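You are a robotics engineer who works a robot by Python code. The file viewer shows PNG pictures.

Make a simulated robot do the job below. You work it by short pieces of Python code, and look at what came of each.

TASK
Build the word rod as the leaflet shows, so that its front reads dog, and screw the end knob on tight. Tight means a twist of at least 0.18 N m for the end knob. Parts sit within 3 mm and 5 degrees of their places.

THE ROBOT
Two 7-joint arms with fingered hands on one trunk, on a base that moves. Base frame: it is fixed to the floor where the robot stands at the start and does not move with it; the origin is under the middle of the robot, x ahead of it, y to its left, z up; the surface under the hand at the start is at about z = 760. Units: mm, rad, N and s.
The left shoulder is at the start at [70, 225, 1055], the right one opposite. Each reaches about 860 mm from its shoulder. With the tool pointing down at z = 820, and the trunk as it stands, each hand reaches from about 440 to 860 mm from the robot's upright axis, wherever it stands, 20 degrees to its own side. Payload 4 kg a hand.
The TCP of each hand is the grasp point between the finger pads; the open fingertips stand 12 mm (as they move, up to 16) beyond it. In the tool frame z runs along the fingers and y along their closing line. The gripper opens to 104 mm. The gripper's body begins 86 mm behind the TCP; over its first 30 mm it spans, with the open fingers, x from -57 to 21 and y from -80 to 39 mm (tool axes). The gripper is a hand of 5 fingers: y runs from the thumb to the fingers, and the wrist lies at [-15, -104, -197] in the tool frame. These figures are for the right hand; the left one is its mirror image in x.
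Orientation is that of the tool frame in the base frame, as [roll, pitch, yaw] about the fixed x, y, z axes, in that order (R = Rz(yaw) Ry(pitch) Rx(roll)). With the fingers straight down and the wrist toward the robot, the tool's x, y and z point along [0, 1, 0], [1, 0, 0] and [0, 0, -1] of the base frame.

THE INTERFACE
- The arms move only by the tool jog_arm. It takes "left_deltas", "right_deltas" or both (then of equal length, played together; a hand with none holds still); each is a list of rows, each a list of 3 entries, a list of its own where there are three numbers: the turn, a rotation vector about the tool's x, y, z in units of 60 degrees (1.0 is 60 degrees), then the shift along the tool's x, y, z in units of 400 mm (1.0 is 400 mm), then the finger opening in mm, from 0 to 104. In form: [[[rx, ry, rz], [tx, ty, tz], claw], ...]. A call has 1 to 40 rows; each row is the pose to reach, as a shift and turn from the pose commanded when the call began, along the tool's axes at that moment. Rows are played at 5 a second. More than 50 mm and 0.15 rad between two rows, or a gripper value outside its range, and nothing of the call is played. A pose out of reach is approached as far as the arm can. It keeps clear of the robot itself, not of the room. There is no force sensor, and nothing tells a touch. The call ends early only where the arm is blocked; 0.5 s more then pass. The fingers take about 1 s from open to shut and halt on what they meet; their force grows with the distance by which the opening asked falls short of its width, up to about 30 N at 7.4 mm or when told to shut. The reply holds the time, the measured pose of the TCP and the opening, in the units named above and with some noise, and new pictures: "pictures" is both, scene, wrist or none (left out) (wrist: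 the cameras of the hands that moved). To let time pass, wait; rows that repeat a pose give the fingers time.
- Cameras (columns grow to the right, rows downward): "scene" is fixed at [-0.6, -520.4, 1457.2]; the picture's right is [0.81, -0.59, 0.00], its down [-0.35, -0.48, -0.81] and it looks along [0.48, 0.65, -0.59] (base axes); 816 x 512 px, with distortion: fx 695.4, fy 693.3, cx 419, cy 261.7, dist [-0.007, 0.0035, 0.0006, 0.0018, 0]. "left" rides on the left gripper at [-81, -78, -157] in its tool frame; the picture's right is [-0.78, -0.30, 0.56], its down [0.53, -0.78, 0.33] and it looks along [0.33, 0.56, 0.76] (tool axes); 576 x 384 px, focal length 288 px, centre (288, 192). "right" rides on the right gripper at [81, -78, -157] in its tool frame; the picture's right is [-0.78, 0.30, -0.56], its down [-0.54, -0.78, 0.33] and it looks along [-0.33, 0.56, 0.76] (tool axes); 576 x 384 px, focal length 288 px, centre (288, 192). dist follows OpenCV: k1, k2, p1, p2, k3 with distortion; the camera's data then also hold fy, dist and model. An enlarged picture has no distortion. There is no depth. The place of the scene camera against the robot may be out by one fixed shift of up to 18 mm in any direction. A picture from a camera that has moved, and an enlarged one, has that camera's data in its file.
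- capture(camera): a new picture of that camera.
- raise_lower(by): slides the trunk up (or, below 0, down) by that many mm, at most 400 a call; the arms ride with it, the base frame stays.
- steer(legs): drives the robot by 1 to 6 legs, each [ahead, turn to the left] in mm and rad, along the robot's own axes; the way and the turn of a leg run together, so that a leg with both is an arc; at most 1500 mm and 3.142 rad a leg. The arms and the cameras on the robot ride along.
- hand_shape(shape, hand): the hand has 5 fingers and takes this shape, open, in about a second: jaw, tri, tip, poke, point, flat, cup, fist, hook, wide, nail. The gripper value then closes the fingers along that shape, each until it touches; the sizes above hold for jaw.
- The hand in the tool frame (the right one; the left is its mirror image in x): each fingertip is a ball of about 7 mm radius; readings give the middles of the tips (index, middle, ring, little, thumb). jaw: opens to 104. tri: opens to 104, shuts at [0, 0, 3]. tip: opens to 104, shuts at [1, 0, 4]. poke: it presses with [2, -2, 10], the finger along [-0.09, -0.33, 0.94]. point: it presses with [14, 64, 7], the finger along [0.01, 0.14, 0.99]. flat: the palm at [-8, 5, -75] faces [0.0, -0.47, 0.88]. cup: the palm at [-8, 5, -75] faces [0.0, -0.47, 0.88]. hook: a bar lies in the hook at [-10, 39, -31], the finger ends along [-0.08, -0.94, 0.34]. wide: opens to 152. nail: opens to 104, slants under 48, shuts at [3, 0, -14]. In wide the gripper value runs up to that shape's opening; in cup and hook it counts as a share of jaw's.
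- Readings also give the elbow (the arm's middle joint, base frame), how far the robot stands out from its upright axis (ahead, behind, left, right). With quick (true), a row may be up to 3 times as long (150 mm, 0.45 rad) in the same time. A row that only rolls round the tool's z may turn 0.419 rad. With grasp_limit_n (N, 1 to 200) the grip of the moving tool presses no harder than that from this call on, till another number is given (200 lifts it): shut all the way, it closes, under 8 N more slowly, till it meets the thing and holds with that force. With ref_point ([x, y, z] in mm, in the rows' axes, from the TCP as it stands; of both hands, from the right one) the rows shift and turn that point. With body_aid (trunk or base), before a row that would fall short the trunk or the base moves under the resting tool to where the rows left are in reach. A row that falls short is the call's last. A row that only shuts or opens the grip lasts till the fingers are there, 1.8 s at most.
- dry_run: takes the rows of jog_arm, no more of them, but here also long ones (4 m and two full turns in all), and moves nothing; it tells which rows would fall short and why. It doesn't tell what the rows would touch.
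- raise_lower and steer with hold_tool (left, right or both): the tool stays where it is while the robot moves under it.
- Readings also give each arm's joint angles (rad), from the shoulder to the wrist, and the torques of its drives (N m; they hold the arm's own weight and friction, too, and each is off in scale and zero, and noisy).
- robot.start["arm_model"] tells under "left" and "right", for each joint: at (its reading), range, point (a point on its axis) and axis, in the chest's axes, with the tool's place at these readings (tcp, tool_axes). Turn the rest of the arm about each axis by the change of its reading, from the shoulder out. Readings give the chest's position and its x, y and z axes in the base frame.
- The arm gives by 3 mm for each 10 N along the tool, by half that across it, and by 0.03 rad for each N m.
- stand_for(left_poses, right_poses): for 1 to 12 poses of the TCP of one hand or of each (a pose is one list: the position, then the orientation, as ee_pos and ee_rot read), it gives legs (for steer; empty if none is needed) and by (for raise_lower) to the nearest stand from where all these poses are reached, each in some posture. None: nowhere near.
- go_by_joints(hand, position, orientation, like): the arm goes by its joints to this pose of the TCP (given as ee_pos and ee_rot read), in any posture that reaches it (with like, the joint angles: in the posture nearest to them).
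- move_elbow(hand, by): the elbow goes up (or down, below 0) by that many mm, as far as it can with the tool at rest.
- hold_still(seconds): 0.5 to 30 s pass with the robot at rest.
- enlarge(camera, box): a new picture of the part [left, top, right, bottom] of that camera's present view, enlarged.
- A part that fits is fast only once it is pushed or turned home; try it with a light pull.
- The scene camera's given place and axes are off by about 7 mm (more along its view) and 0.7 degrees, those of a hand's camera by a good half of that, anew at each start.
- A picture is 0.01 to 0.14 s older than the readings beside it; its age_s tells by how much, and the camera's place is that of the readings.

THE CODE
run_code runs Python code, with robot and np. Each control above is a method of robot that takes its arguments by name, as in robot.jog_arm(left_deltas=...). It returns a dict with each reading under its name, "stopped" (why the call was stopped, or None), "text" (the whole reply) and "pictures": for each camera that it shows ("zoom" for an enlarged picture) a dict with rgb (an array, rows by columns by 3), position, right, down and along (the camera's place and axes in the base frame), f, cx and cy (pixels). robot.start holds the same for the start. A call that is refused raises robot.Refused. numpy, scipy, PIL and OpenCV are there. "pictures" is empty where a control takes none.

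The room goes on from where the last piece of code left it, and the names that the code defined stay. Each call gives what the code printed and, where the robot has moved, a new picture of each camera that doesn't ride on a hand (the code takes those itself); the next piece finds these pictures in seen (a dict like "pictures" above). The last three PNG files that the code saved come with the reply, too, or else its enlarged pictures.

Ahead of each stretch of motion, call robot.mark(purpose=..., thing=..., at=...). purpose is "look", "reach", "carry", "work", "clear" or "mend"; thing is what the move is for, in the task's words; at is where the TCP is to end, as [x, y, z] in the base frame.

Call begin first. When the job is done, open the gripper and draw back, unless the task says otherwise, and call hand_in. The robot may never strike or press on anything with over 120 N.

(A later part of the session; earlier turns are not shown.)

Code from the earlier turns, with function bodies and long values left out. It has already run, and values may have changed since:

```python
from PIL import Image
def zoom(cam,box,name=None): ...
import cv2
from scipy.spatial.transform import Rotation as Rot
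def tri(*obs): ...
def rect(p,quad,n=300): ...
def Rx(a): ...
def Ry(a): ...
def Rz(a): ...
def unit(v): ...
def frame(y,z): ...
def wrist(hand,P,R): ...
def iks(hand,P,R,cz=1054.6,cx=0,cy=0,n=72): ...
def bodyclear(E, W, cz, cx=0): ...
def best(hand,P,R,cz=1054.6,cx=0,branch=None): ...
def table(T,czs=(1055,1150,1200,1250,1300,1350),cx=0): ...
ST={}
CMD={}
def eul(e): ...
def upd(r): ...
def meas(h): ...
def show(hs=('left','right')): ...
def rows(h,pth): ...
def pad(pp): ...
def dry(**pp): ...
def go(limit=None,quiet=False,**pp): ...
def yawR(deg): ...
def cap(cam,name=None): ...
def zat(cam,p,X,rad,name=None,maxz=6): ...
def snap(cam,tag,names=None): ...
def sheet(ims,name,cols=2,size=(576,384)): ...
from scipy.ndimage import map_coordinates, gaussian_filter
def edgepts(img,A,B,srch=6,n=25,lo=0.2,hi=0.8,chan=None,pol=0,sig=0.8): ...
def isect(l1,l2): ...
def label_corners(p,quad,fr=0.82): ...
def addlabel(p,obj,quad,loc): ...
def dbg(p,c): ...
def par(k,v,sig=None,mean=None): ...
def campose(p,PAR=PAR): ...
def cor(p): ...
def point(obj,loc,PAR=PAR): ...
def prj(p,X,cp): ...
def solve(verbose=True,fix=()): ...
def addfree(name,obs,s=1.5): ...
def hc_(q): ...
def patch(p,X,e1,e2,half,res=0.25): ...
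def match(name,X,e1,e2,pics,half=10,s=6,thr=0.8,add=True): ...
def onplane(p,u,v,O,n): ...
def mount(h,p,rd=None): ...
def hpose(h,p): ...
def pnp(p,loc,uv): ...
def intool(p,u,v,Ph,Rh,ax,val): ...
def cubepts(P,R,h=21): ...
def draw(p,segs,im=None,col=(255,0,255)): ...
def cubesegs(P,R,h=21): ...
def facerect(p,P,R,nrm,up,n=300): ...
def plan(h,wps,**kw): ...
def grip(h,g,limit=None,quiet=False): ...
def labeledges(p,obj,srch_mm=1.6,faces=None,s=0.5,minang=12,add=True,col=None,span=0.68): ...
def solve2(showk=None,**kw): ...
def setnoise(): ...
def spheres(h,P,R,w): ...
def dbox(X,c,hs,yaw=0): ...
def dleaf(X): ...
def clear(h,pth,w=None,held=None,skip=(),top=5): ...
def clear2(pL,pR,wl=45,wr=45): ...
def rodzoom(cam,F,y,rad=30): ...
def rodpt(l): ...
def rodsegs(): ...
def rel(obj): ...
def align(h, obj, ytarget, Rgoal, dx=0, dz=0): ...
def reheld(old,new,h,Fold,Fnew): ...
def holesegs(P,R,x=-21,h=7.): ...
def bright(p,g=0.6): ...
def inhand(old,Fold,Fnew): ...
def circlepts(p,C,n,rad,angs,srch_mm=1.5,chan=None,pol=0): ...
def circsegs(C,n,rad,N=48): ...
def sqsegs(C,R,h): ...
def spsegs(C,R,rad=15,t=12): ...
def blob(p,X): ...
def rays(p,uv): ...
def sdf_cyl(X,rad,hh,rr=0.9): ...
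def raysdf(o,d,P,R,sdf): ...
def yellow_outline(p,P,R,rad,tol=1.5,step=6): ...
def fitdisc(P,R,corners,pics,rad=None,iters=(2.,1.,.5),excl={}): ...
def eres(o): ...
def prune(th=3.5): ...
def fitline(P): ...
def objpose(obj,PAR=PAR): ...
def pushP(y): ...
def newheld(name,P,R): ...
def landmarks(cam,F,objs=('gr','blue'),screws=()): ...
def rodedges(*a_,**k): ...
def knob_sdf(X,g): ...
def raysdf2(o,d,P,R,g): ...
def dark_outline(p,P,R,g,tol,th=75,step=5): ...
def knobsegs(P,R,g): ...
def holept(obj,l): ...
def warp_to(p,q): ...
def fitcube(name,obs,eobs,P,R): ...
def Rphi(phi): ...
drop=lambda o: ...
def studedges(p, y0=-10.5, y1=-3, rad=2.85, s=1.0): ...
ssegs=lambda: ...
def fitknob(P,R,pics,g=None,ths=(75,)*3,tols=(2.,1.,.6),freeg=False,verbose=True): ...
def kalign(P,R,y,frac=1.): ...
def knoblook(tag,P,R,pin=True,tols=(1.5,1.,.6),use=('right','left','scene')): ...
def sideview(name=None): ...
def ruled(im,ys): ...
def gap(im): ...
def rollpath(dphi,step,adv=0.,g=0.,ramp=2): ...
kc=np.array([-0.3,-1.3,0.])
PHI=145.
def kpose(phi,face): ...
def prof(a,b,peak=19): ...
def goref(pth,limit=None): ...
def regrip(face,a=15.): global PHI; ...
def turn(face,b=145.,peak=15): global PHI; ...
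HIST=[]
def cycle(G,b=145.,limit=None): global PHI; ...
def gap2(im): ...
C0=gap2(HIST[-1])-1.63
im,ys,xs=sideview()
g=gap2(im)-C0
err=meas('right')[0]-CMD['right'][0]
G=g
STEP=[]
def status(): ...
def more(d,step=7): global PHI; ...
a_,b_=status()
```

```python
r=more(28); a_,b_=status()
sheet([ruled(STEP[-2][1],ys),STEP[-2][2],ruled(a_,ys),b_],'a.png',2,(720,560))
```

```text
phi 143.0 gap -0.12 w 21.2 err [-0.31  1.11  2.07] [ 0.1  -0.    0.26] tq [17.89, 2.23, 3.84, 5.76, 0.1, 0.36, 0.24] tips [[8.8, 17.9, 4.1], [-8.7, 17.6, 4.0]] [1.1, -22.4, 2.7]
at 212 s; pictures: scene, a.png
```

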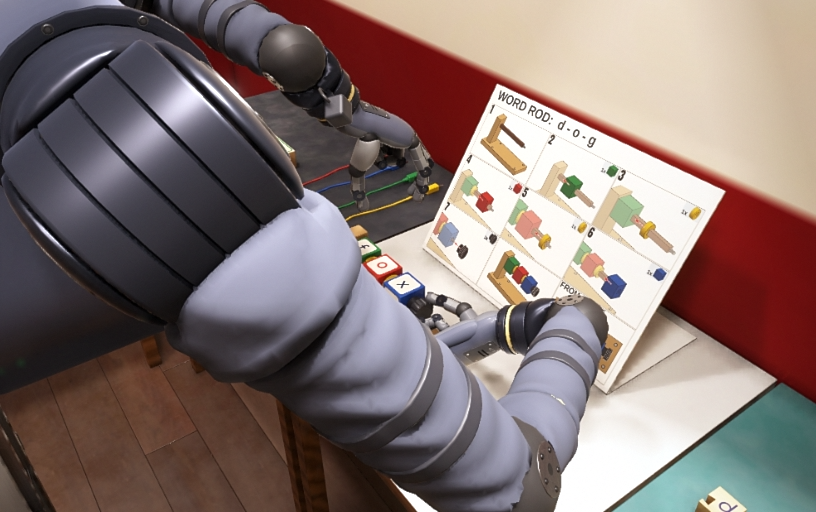

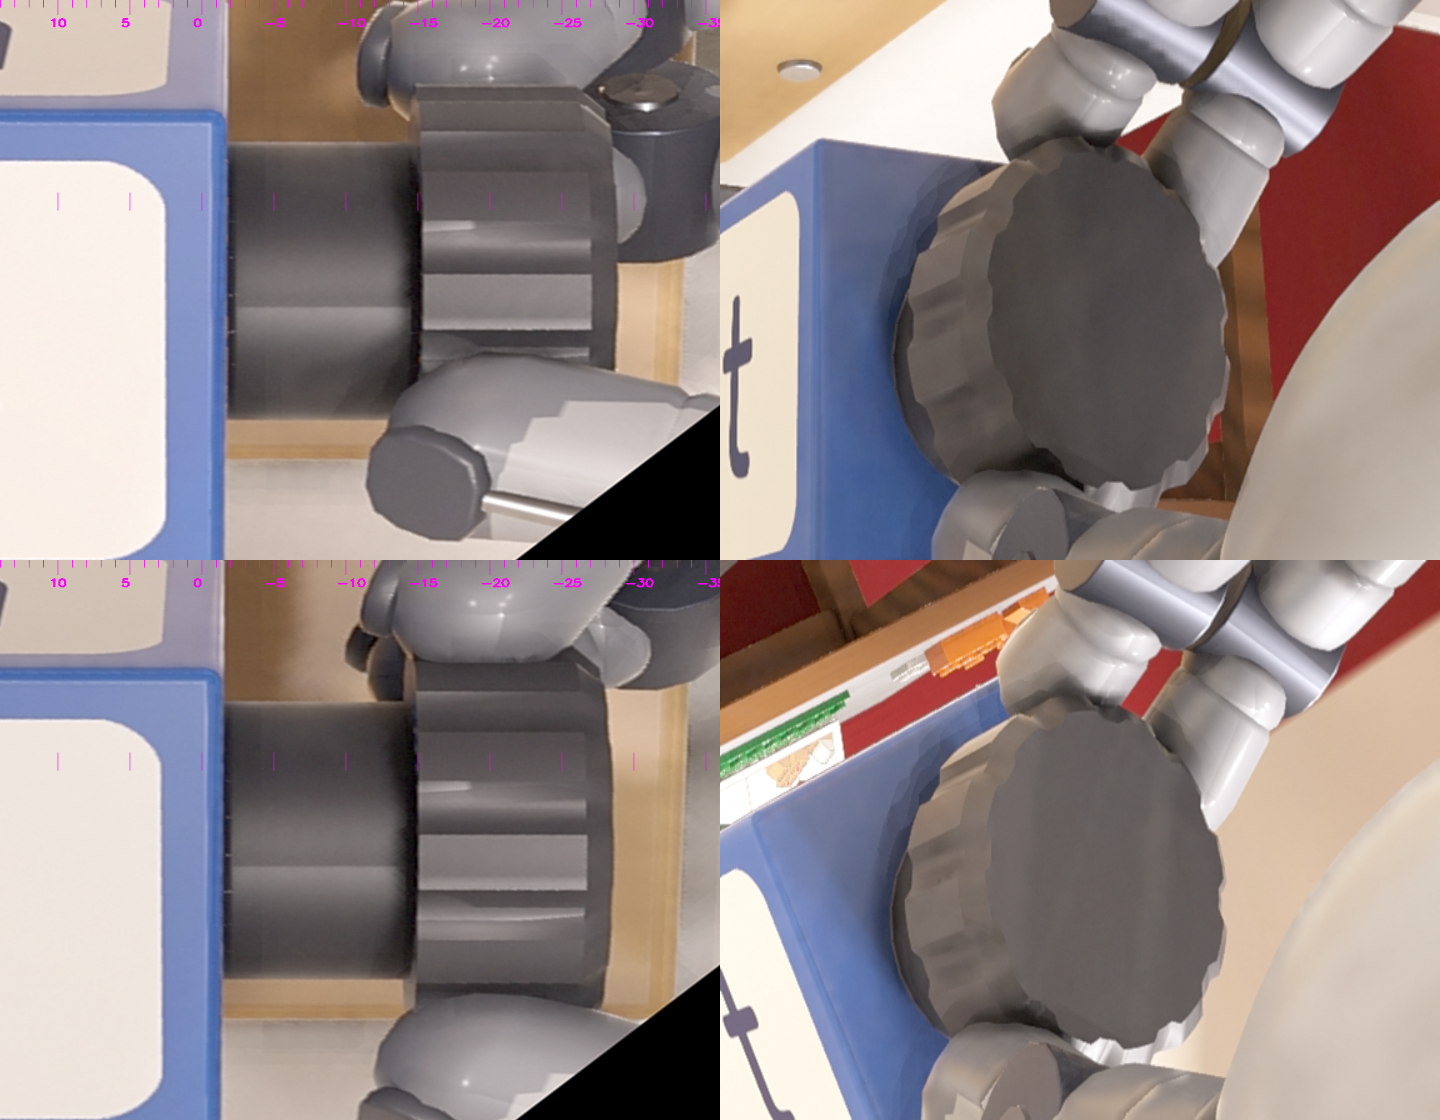

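```python
def grain(im):
    g=cv2.cvtColor(im,cv2.COLOR_RGB2GRAY).astype(np.float32); h=cv2.GaussianBlur(g,(0,0),1.5)-cv2.GaussianBlur(g,(0,0),9); return cv2.cvtColor(np.uint8(np.clip(128+h*45,0,255)),cv2.COLOR_GRAY2RGB)[60:360,180:440]
sheet([grain(s[2]) for s in STEP],'a.png',3,(520,600))
def flute(im):
    g=im.astype(float).mean(2)[:,730:790].mean(1); d=np.abs(np.gradient(gaussian_filter(g,1.5))); from scipy.signal import find_peaks
    pk=find_peaks(d,height=0.5,distance=12)[0]; lab=gaussian_filter(im.astype(float).mean(2)[:,20:100].mean(1),1.5); l0=230+np.argmax(np.gradient(lab)[230:320])
    return l0,[int(p-l0) for p in pk if 230<p<720]
for s in STEP: print(s[0],flute(s[1]))
for i in HIST[-4:]: print(flute(i))
```

```text
95.0 (np.int64(272), [-11, 21, 53, 67, 158, 187, 215, 248, 263, 280, 360, 379, 398, 410, 426])
115.0 (np.int64(275), [-20, 19, 104, 116, 138, 150, 164, 195, 272, 290, 320, 332, 345, 374, 412, 428, 440])
143.0 (np.int64(273), [-17, -5, 9, 22, 107, 127, 141, 153, 167, 198, 272, 293, 323, 342, 362, 378, 401])
(np.int64(263), [1, 33, 70, 82, 130, 174, 212, 239, 267, 300, 317, 330, 357, 383, 401, 434])
(np.int64(270), [-9, 23, 46, 58, 70, 133, 161, 198, 225, 253, 266, 288, 301, 316, 345, 371, 390, 424])
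(np.int64(270), [2, 34, 46, 67, 83, 124, 146, 175, 213, 239, 267, 313, 329, 358, 383, 400, 435])
(np.int64(269), [-25, 51, 65, 83, 95, 107, 119, 139, 167, 234, 268, 295, 325, 352, 371, 384, 408, 429, 449])
at 212 s; pictures: a.png
```

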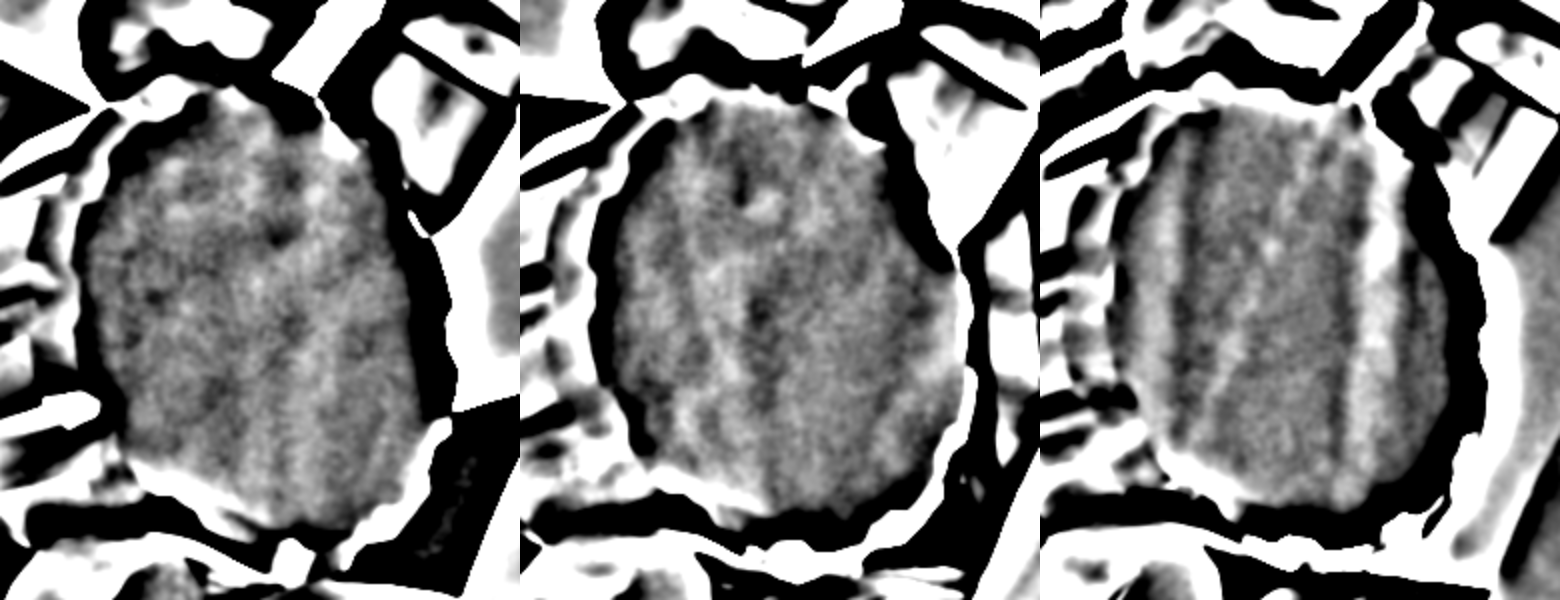

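```python
r=more(7,4); a_,b_=status(); print(flute(a_))
sheet([ruled(STEP[-2][1],ys),STEP[-2][2],ruled(a_,ys),b_],'a.png',2,(720,560))
```

```text
phi 150.0 gap -0.12 w 21.1 err [-0.29  1.11  1.85] [-0.06 -0.01  0.04] tq [16.87, 1.81, 2.5, 5.96, 0.03, -0.25, 0.27] tips [[8.8, 17.9, 4.1], [-8.7, 17.6, 4.0]] [0.0, -21.5, 3.4]
(np.int64(274), [-24, 8, 26, 52, 141, 176, 188, 202, 234, 271, 297, 315, 327, 354, 372, 408])
at 213 s; pictures: scene, a.png
```

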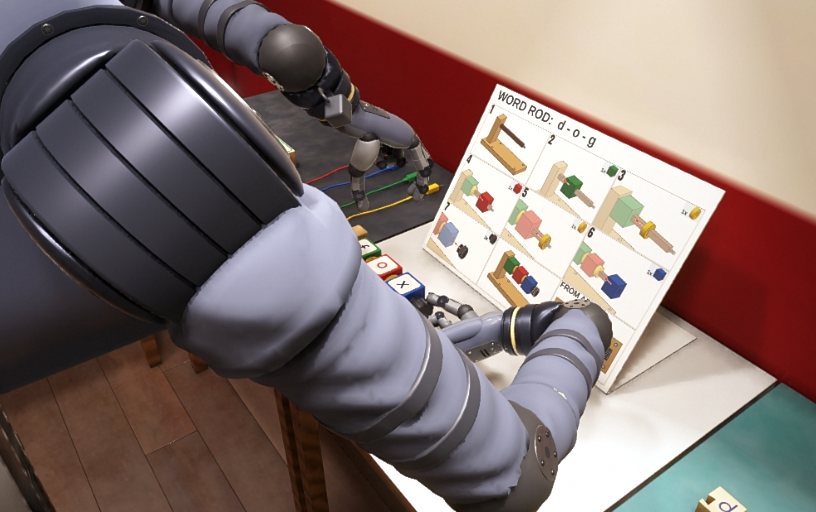

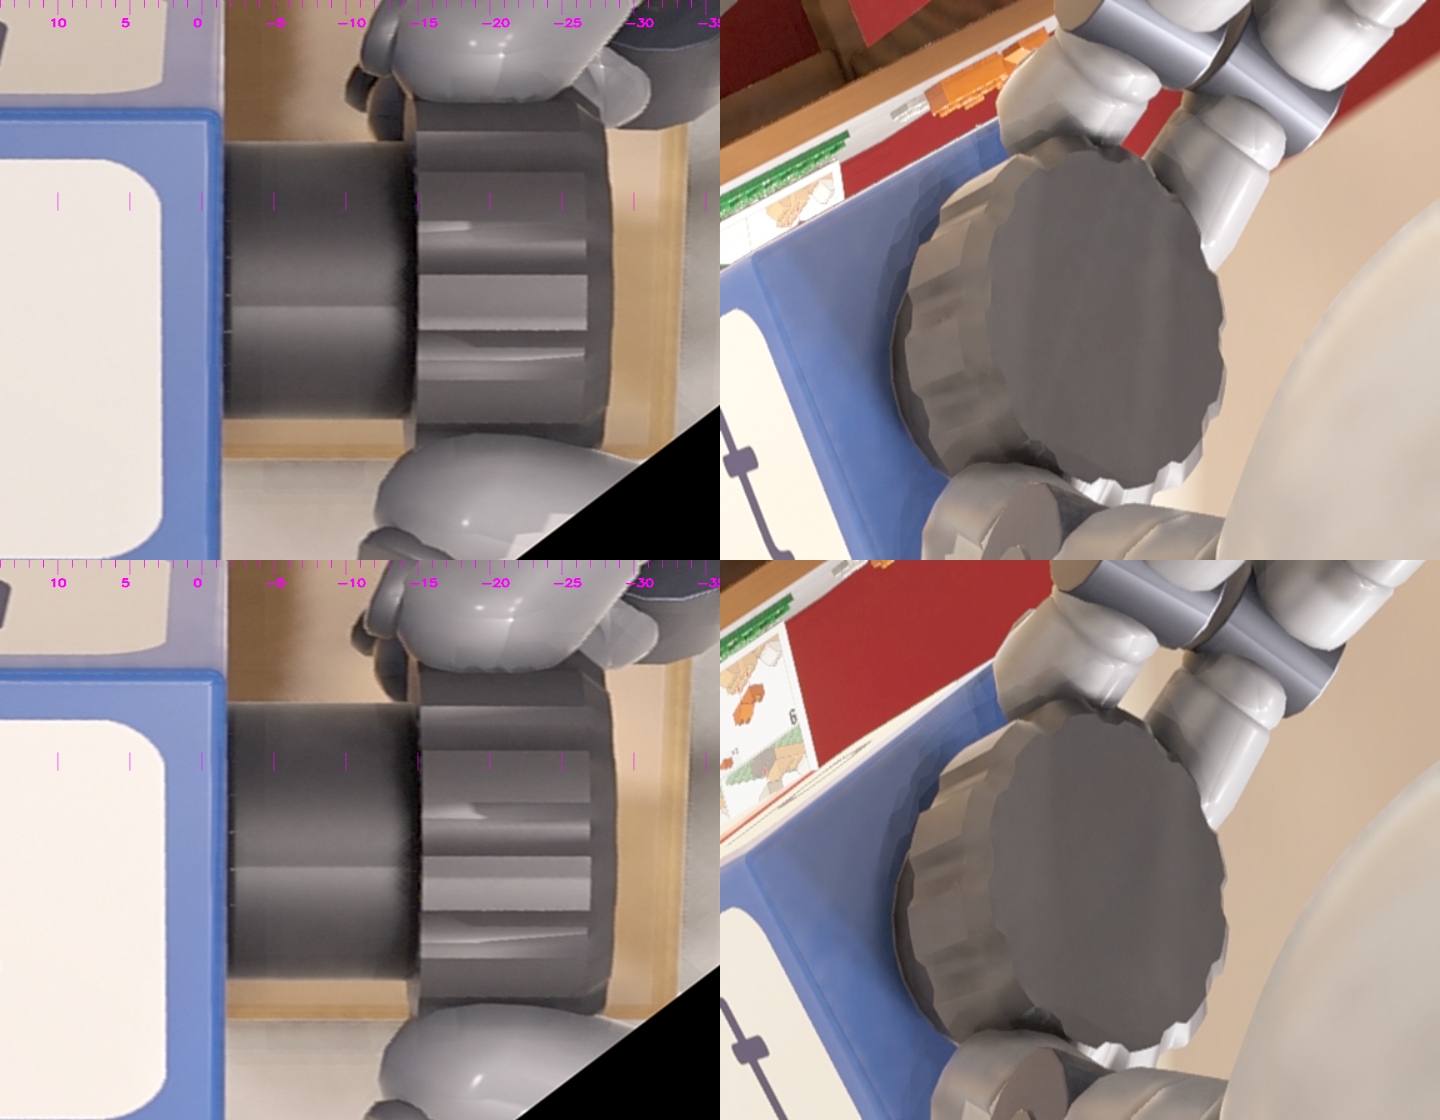

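```python
import inspect
im0,_,_=sideview()
robot.mark(purpose='work',thing='end knob',at=[float(v) for v in kpose(100,-1.1)[0]])
face=-1.3+.2
p1=regrip(face,a=75.)
pth=p1+[(p1[-1][0],p1[-1][1],0.)]+[(*kpose(p,face),0.) for p in prof(75,100,9)]; PHI=100.
r=goref(pth,18)
print(r['stopped'])
im1,z1=status()
print(flute(im0)); print(flute(im1))
from PIL import Image
Image.fromarray(np.hstack([im0,im1])).save('cmp.png')
Image.fromarray(z1).save('rz.png')
```

```text
None
phi 100.0 gap -0.02 w 23.5 err [1.36 1.52 0.28] [ 0.05 -0.03  0.04] tq [15.4, 0.28, 3.69, 8.65, 0.66, 0.3, 0.02] tips [[8.9, 16.0, 4.3], [-8.7, 17.6, 4.0]] [-0.3, -23.6, 2.7]
(np.int64(274), [-24, 8, 22, 37, 53, 141, 164, 176, 188, 204, 234, 271, 302, 315, 327, 355, 372, 408])
(np.int64(268), [-3, 79, 100, 125, 142, 169, 258, 326, 339, 362, 422, 435])
at 218 s; pictures: scene, cmp.png, rz.png
```

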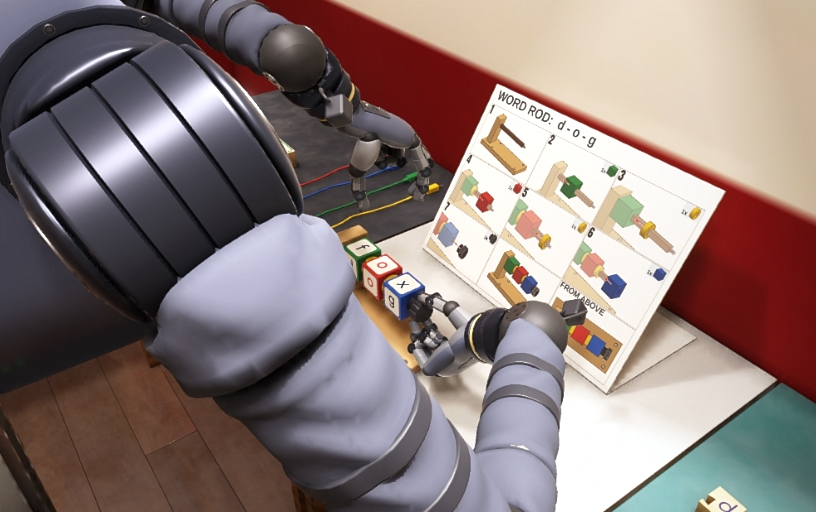

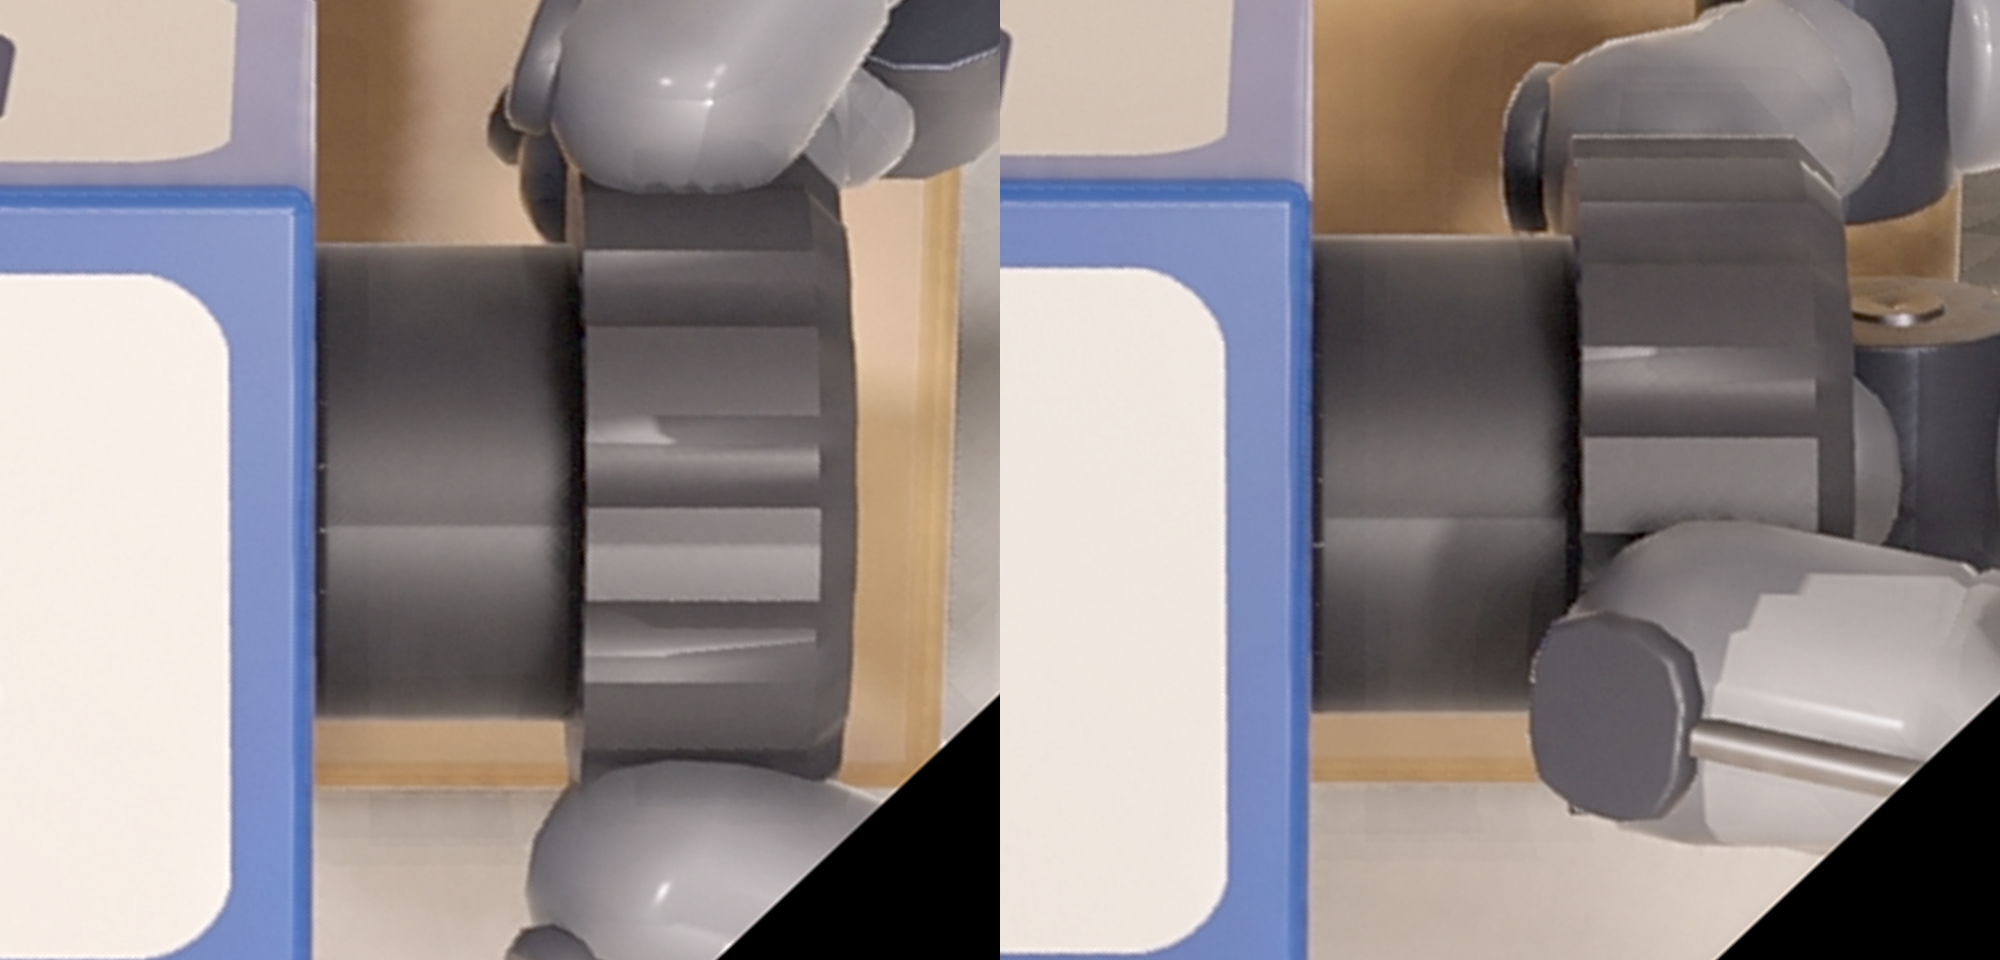

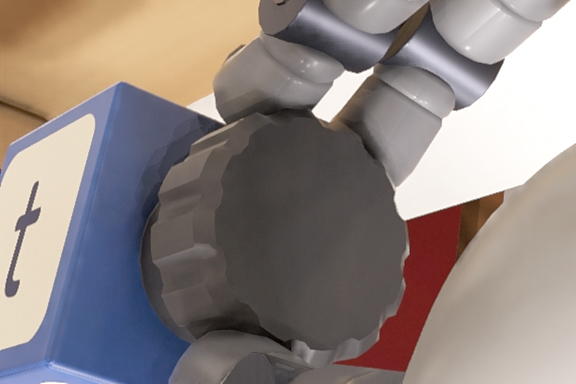

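```python
robot.mark(purpose='work',thing='end knob',at=[float(v) for v in kpose(125,-1.1)[0]])
r=more(25,9); print(r['stopped'])
im2,z2=status()
print(flute(im1)); print(flute(im2))
Image.fromarray(np.hstack([im1,im2])).save('cmp.png')
Image.fromarray(np.hstack([z1,z2])).save('rz.png')
for s in STEP: print(s[0], s[3]['right_joint torques'], s[3]['right_gripper_width'])
```

```text
None
phi 125.0 gap -0.12 w 22.9 err [-1.27  0.73  1.38] [-0.1   0.01 -0.11] tq [17.79, -0.03, 3.86, 7.73, 0.57, 0.35, 0.04] tips [[8.9, 16.0, 4.3], [-8.7, 17.6, 4.0]] [-0.6, -24.1, 2.7]
(np.int64(268), [-3, 79, 100, 125, 142, 169, 258, 326, 339, 362, 422, 435])
(np.int64(276), [-30, 45, 61, 75, 88, 103, 133, 167, 227, 261, 288, 318, 347, 359, 376, 400, 419])
95.0 [14.88, 2.4, 4.08, 6.78, 0.26, 0.56, 0.08] 21.5
115.0 [15.66, 2.83, 3.51, 5.62, -0.04, 0.34, 0.21] 21.4
143.0 [17.89, 2.23, 3.84, 5.76, 0.1, 0.36, 0.24] 21.2
150.0 [16.87, 1.81, 2.5, 5.96, 0.03, -0.25, 0.27] 21.1
100.0 [15.4, 0.28, 3.69, 8.65, 0.66, 0.3, 0.02] 23.5
125.0 [17.79, -0.03, 3.86, 7.73, 0.57, 0.35, 0.04] 22.9
at 219 s; pictures: scene, cmp.png, rz.png
```

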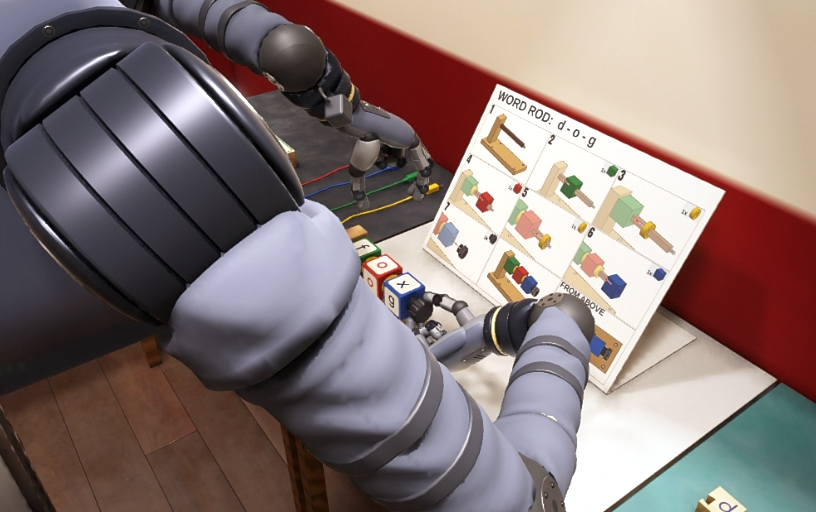

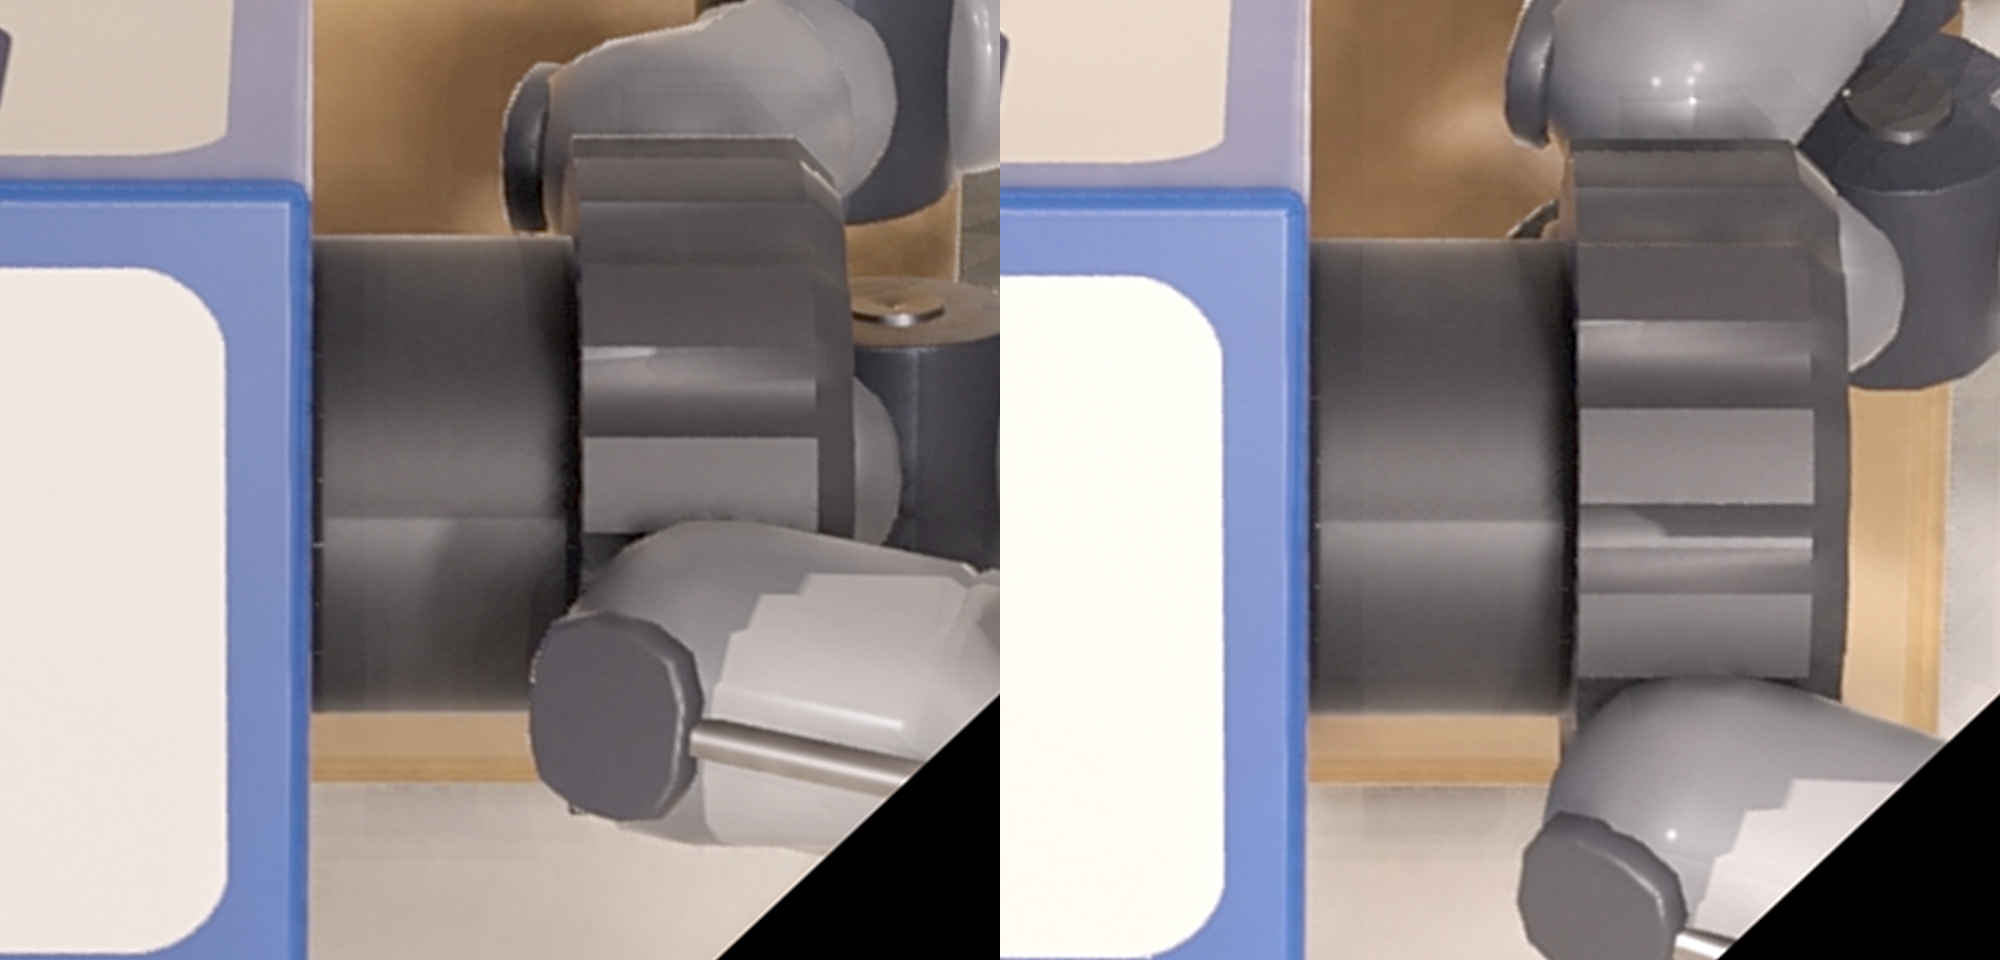

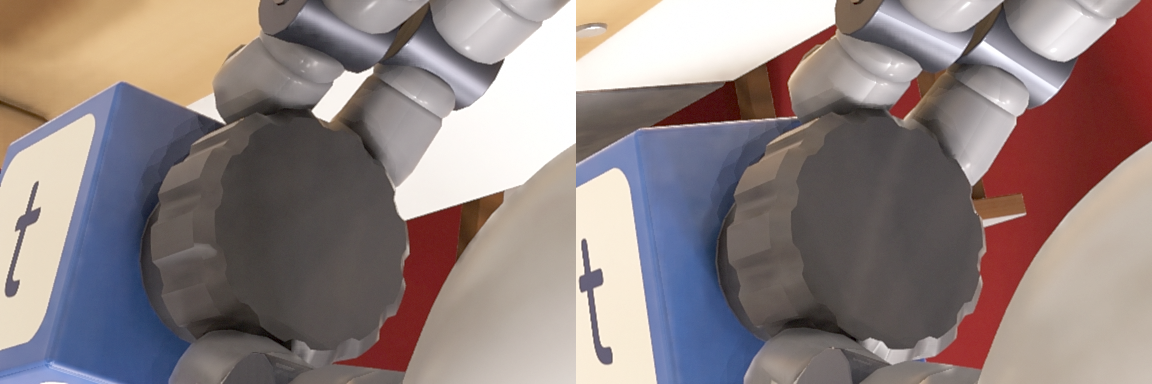

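```python
robot.mark(purpose='work',thing='end knob',at=[float(v) for v in kpose(148,-1.1)[0]])
r=more(23,9); print(r['stopped'])
im3,z3=status()
print(flute(im2)); print(flute(im3))
Image.fromarray(np.hstack([im2,im3])).save('cmp.png')
Image.fromarray(np.hstack([z2,z3])).save('rz.png')
L=cap('left'); Image.fromarray(cv2.resize(bright(L)['rgb'],None,fx=2,fy=2,interpolation=cv2.INTER_CUBIC)).save('L.png')
```

```text
None
phi 148.0 gap -0.12 w 21.2 err [-1.73  0.03  0.99] [ 0.15 -0.3   0.04] tq [18.5, -0.15, 3.56, 7.44, 0.63, -0.01, 0.16] tips [[10.6, 15.9, 3.8], [-8.7, 17.6, 4.0]] [-0.6, -24.1, 2.7]
(np.int64(276), [-30, 45, 61, 75, 88, 103, 133, 167, 227, 261, 288, 318, 347, 359, 376, 400, 419])
(np.int64(279), [1, 43, 67, 84, 125, 177, 215, 240, 269, 296, 313, 330, 358, 383, 397, 433])
at 220 s; pictures: scene, cmp.png, rz.png, L.png
```

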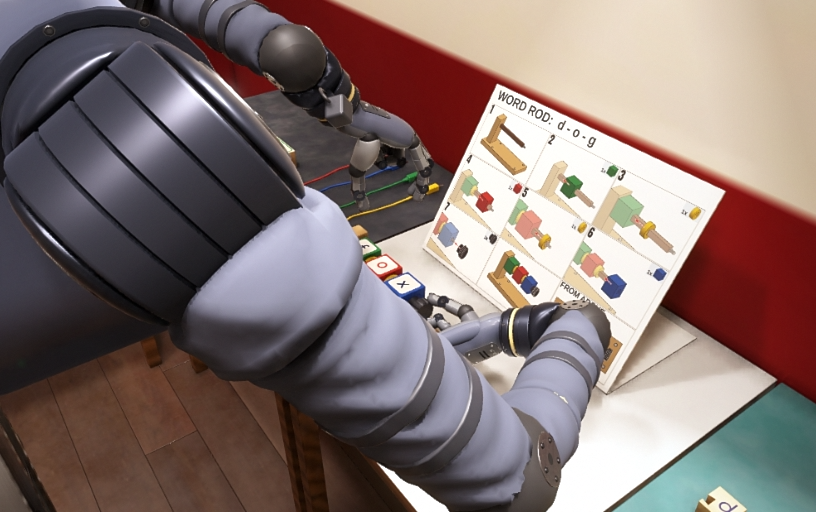

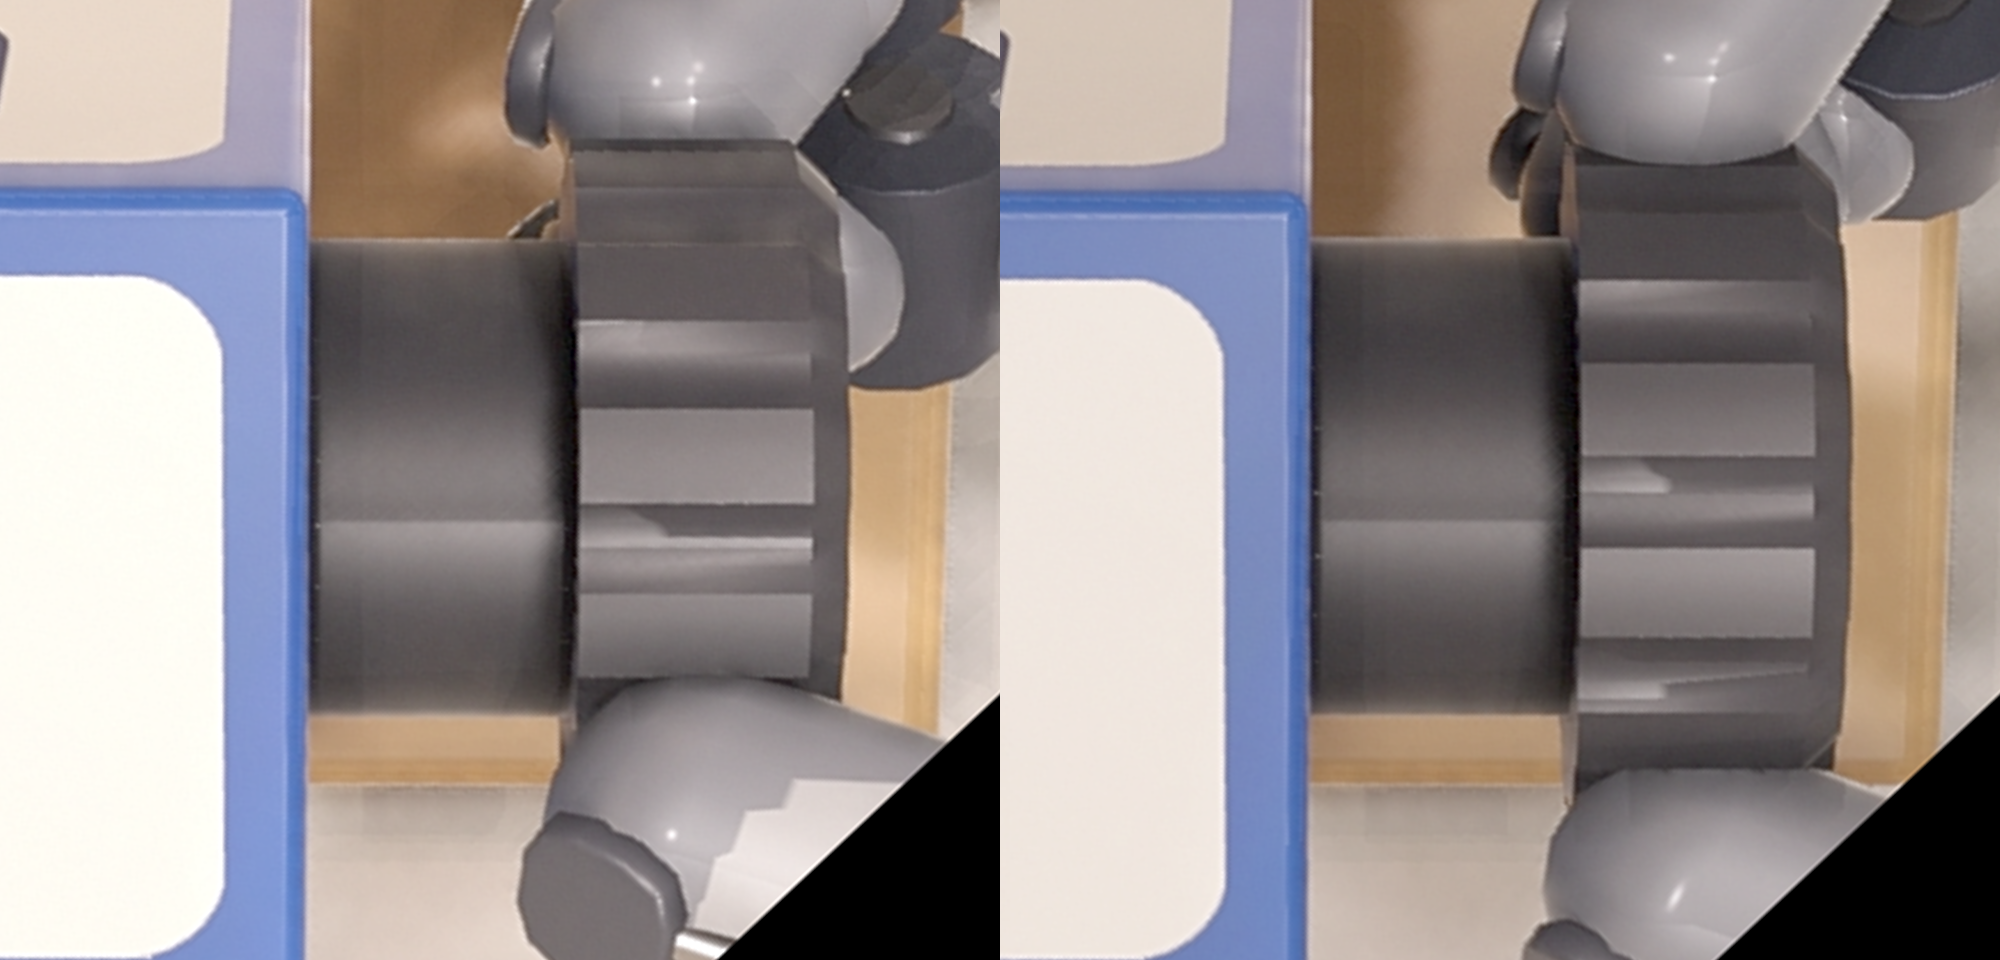

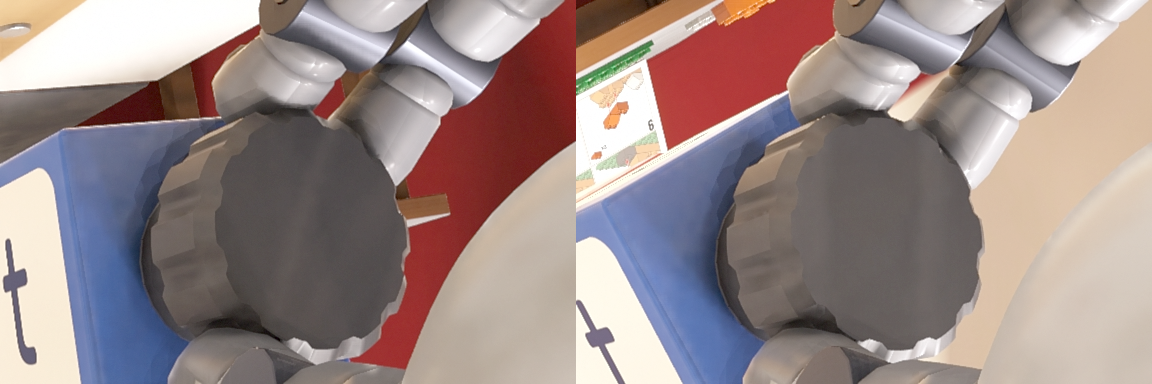

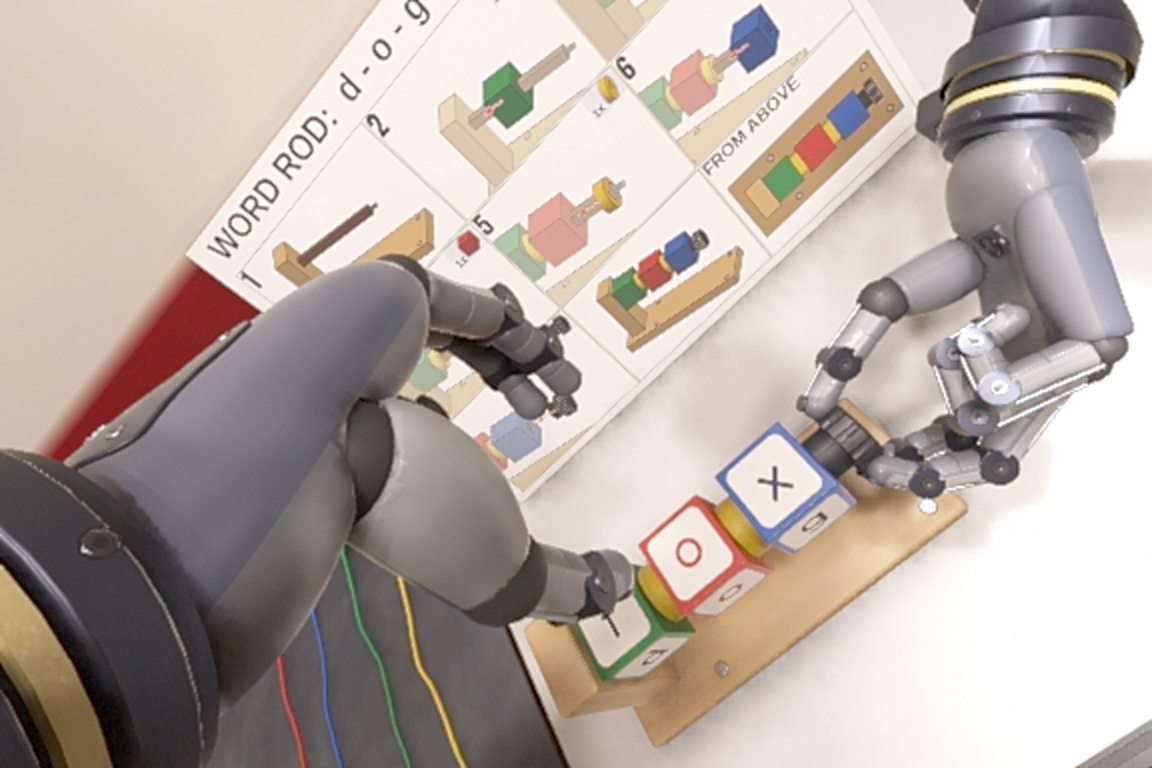

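```python
robot.mark(purpose='work',thing='end knob',at=[float(v) for v in kpose(120,-1.0)[0]])
r=cycle(-0.1,b=120.,limit=18); print(r['stopped'])
im4,z4=status()
print(flute(im3)); print(flute(im4))
Image.fromarray(np.hstack([im3,im4])).save('cmp.png')
Image.fromarray(np.hstack([z3,z4])).save('rz.png')
```

```text
None
phi 120.0 gap -0.17 w 22.1 err [-0.68  3.53  1.62] [-0.01 -0.61 -0.07] tq [15.23, 1.14, 3.06, 7.63, 0.58, 0.03, 0.38] tips [[10.5, 15.6, 2.2], [-7.8, 17.0, 4.2]] [-5.7, -22.7, 1.7]
(np.int64(279), [1, 43, 67, 84, 125, 177, 215, 240, 269, 296, 313, 330, 358, 383, 397, 433])
(np.int64(300), [-13, 70, 91, 104, 117, 161, 224, 243, 256, 268, 280, 313, 378, 401])
at 227 s; pictures: scene, cmp.png, rz.png
```

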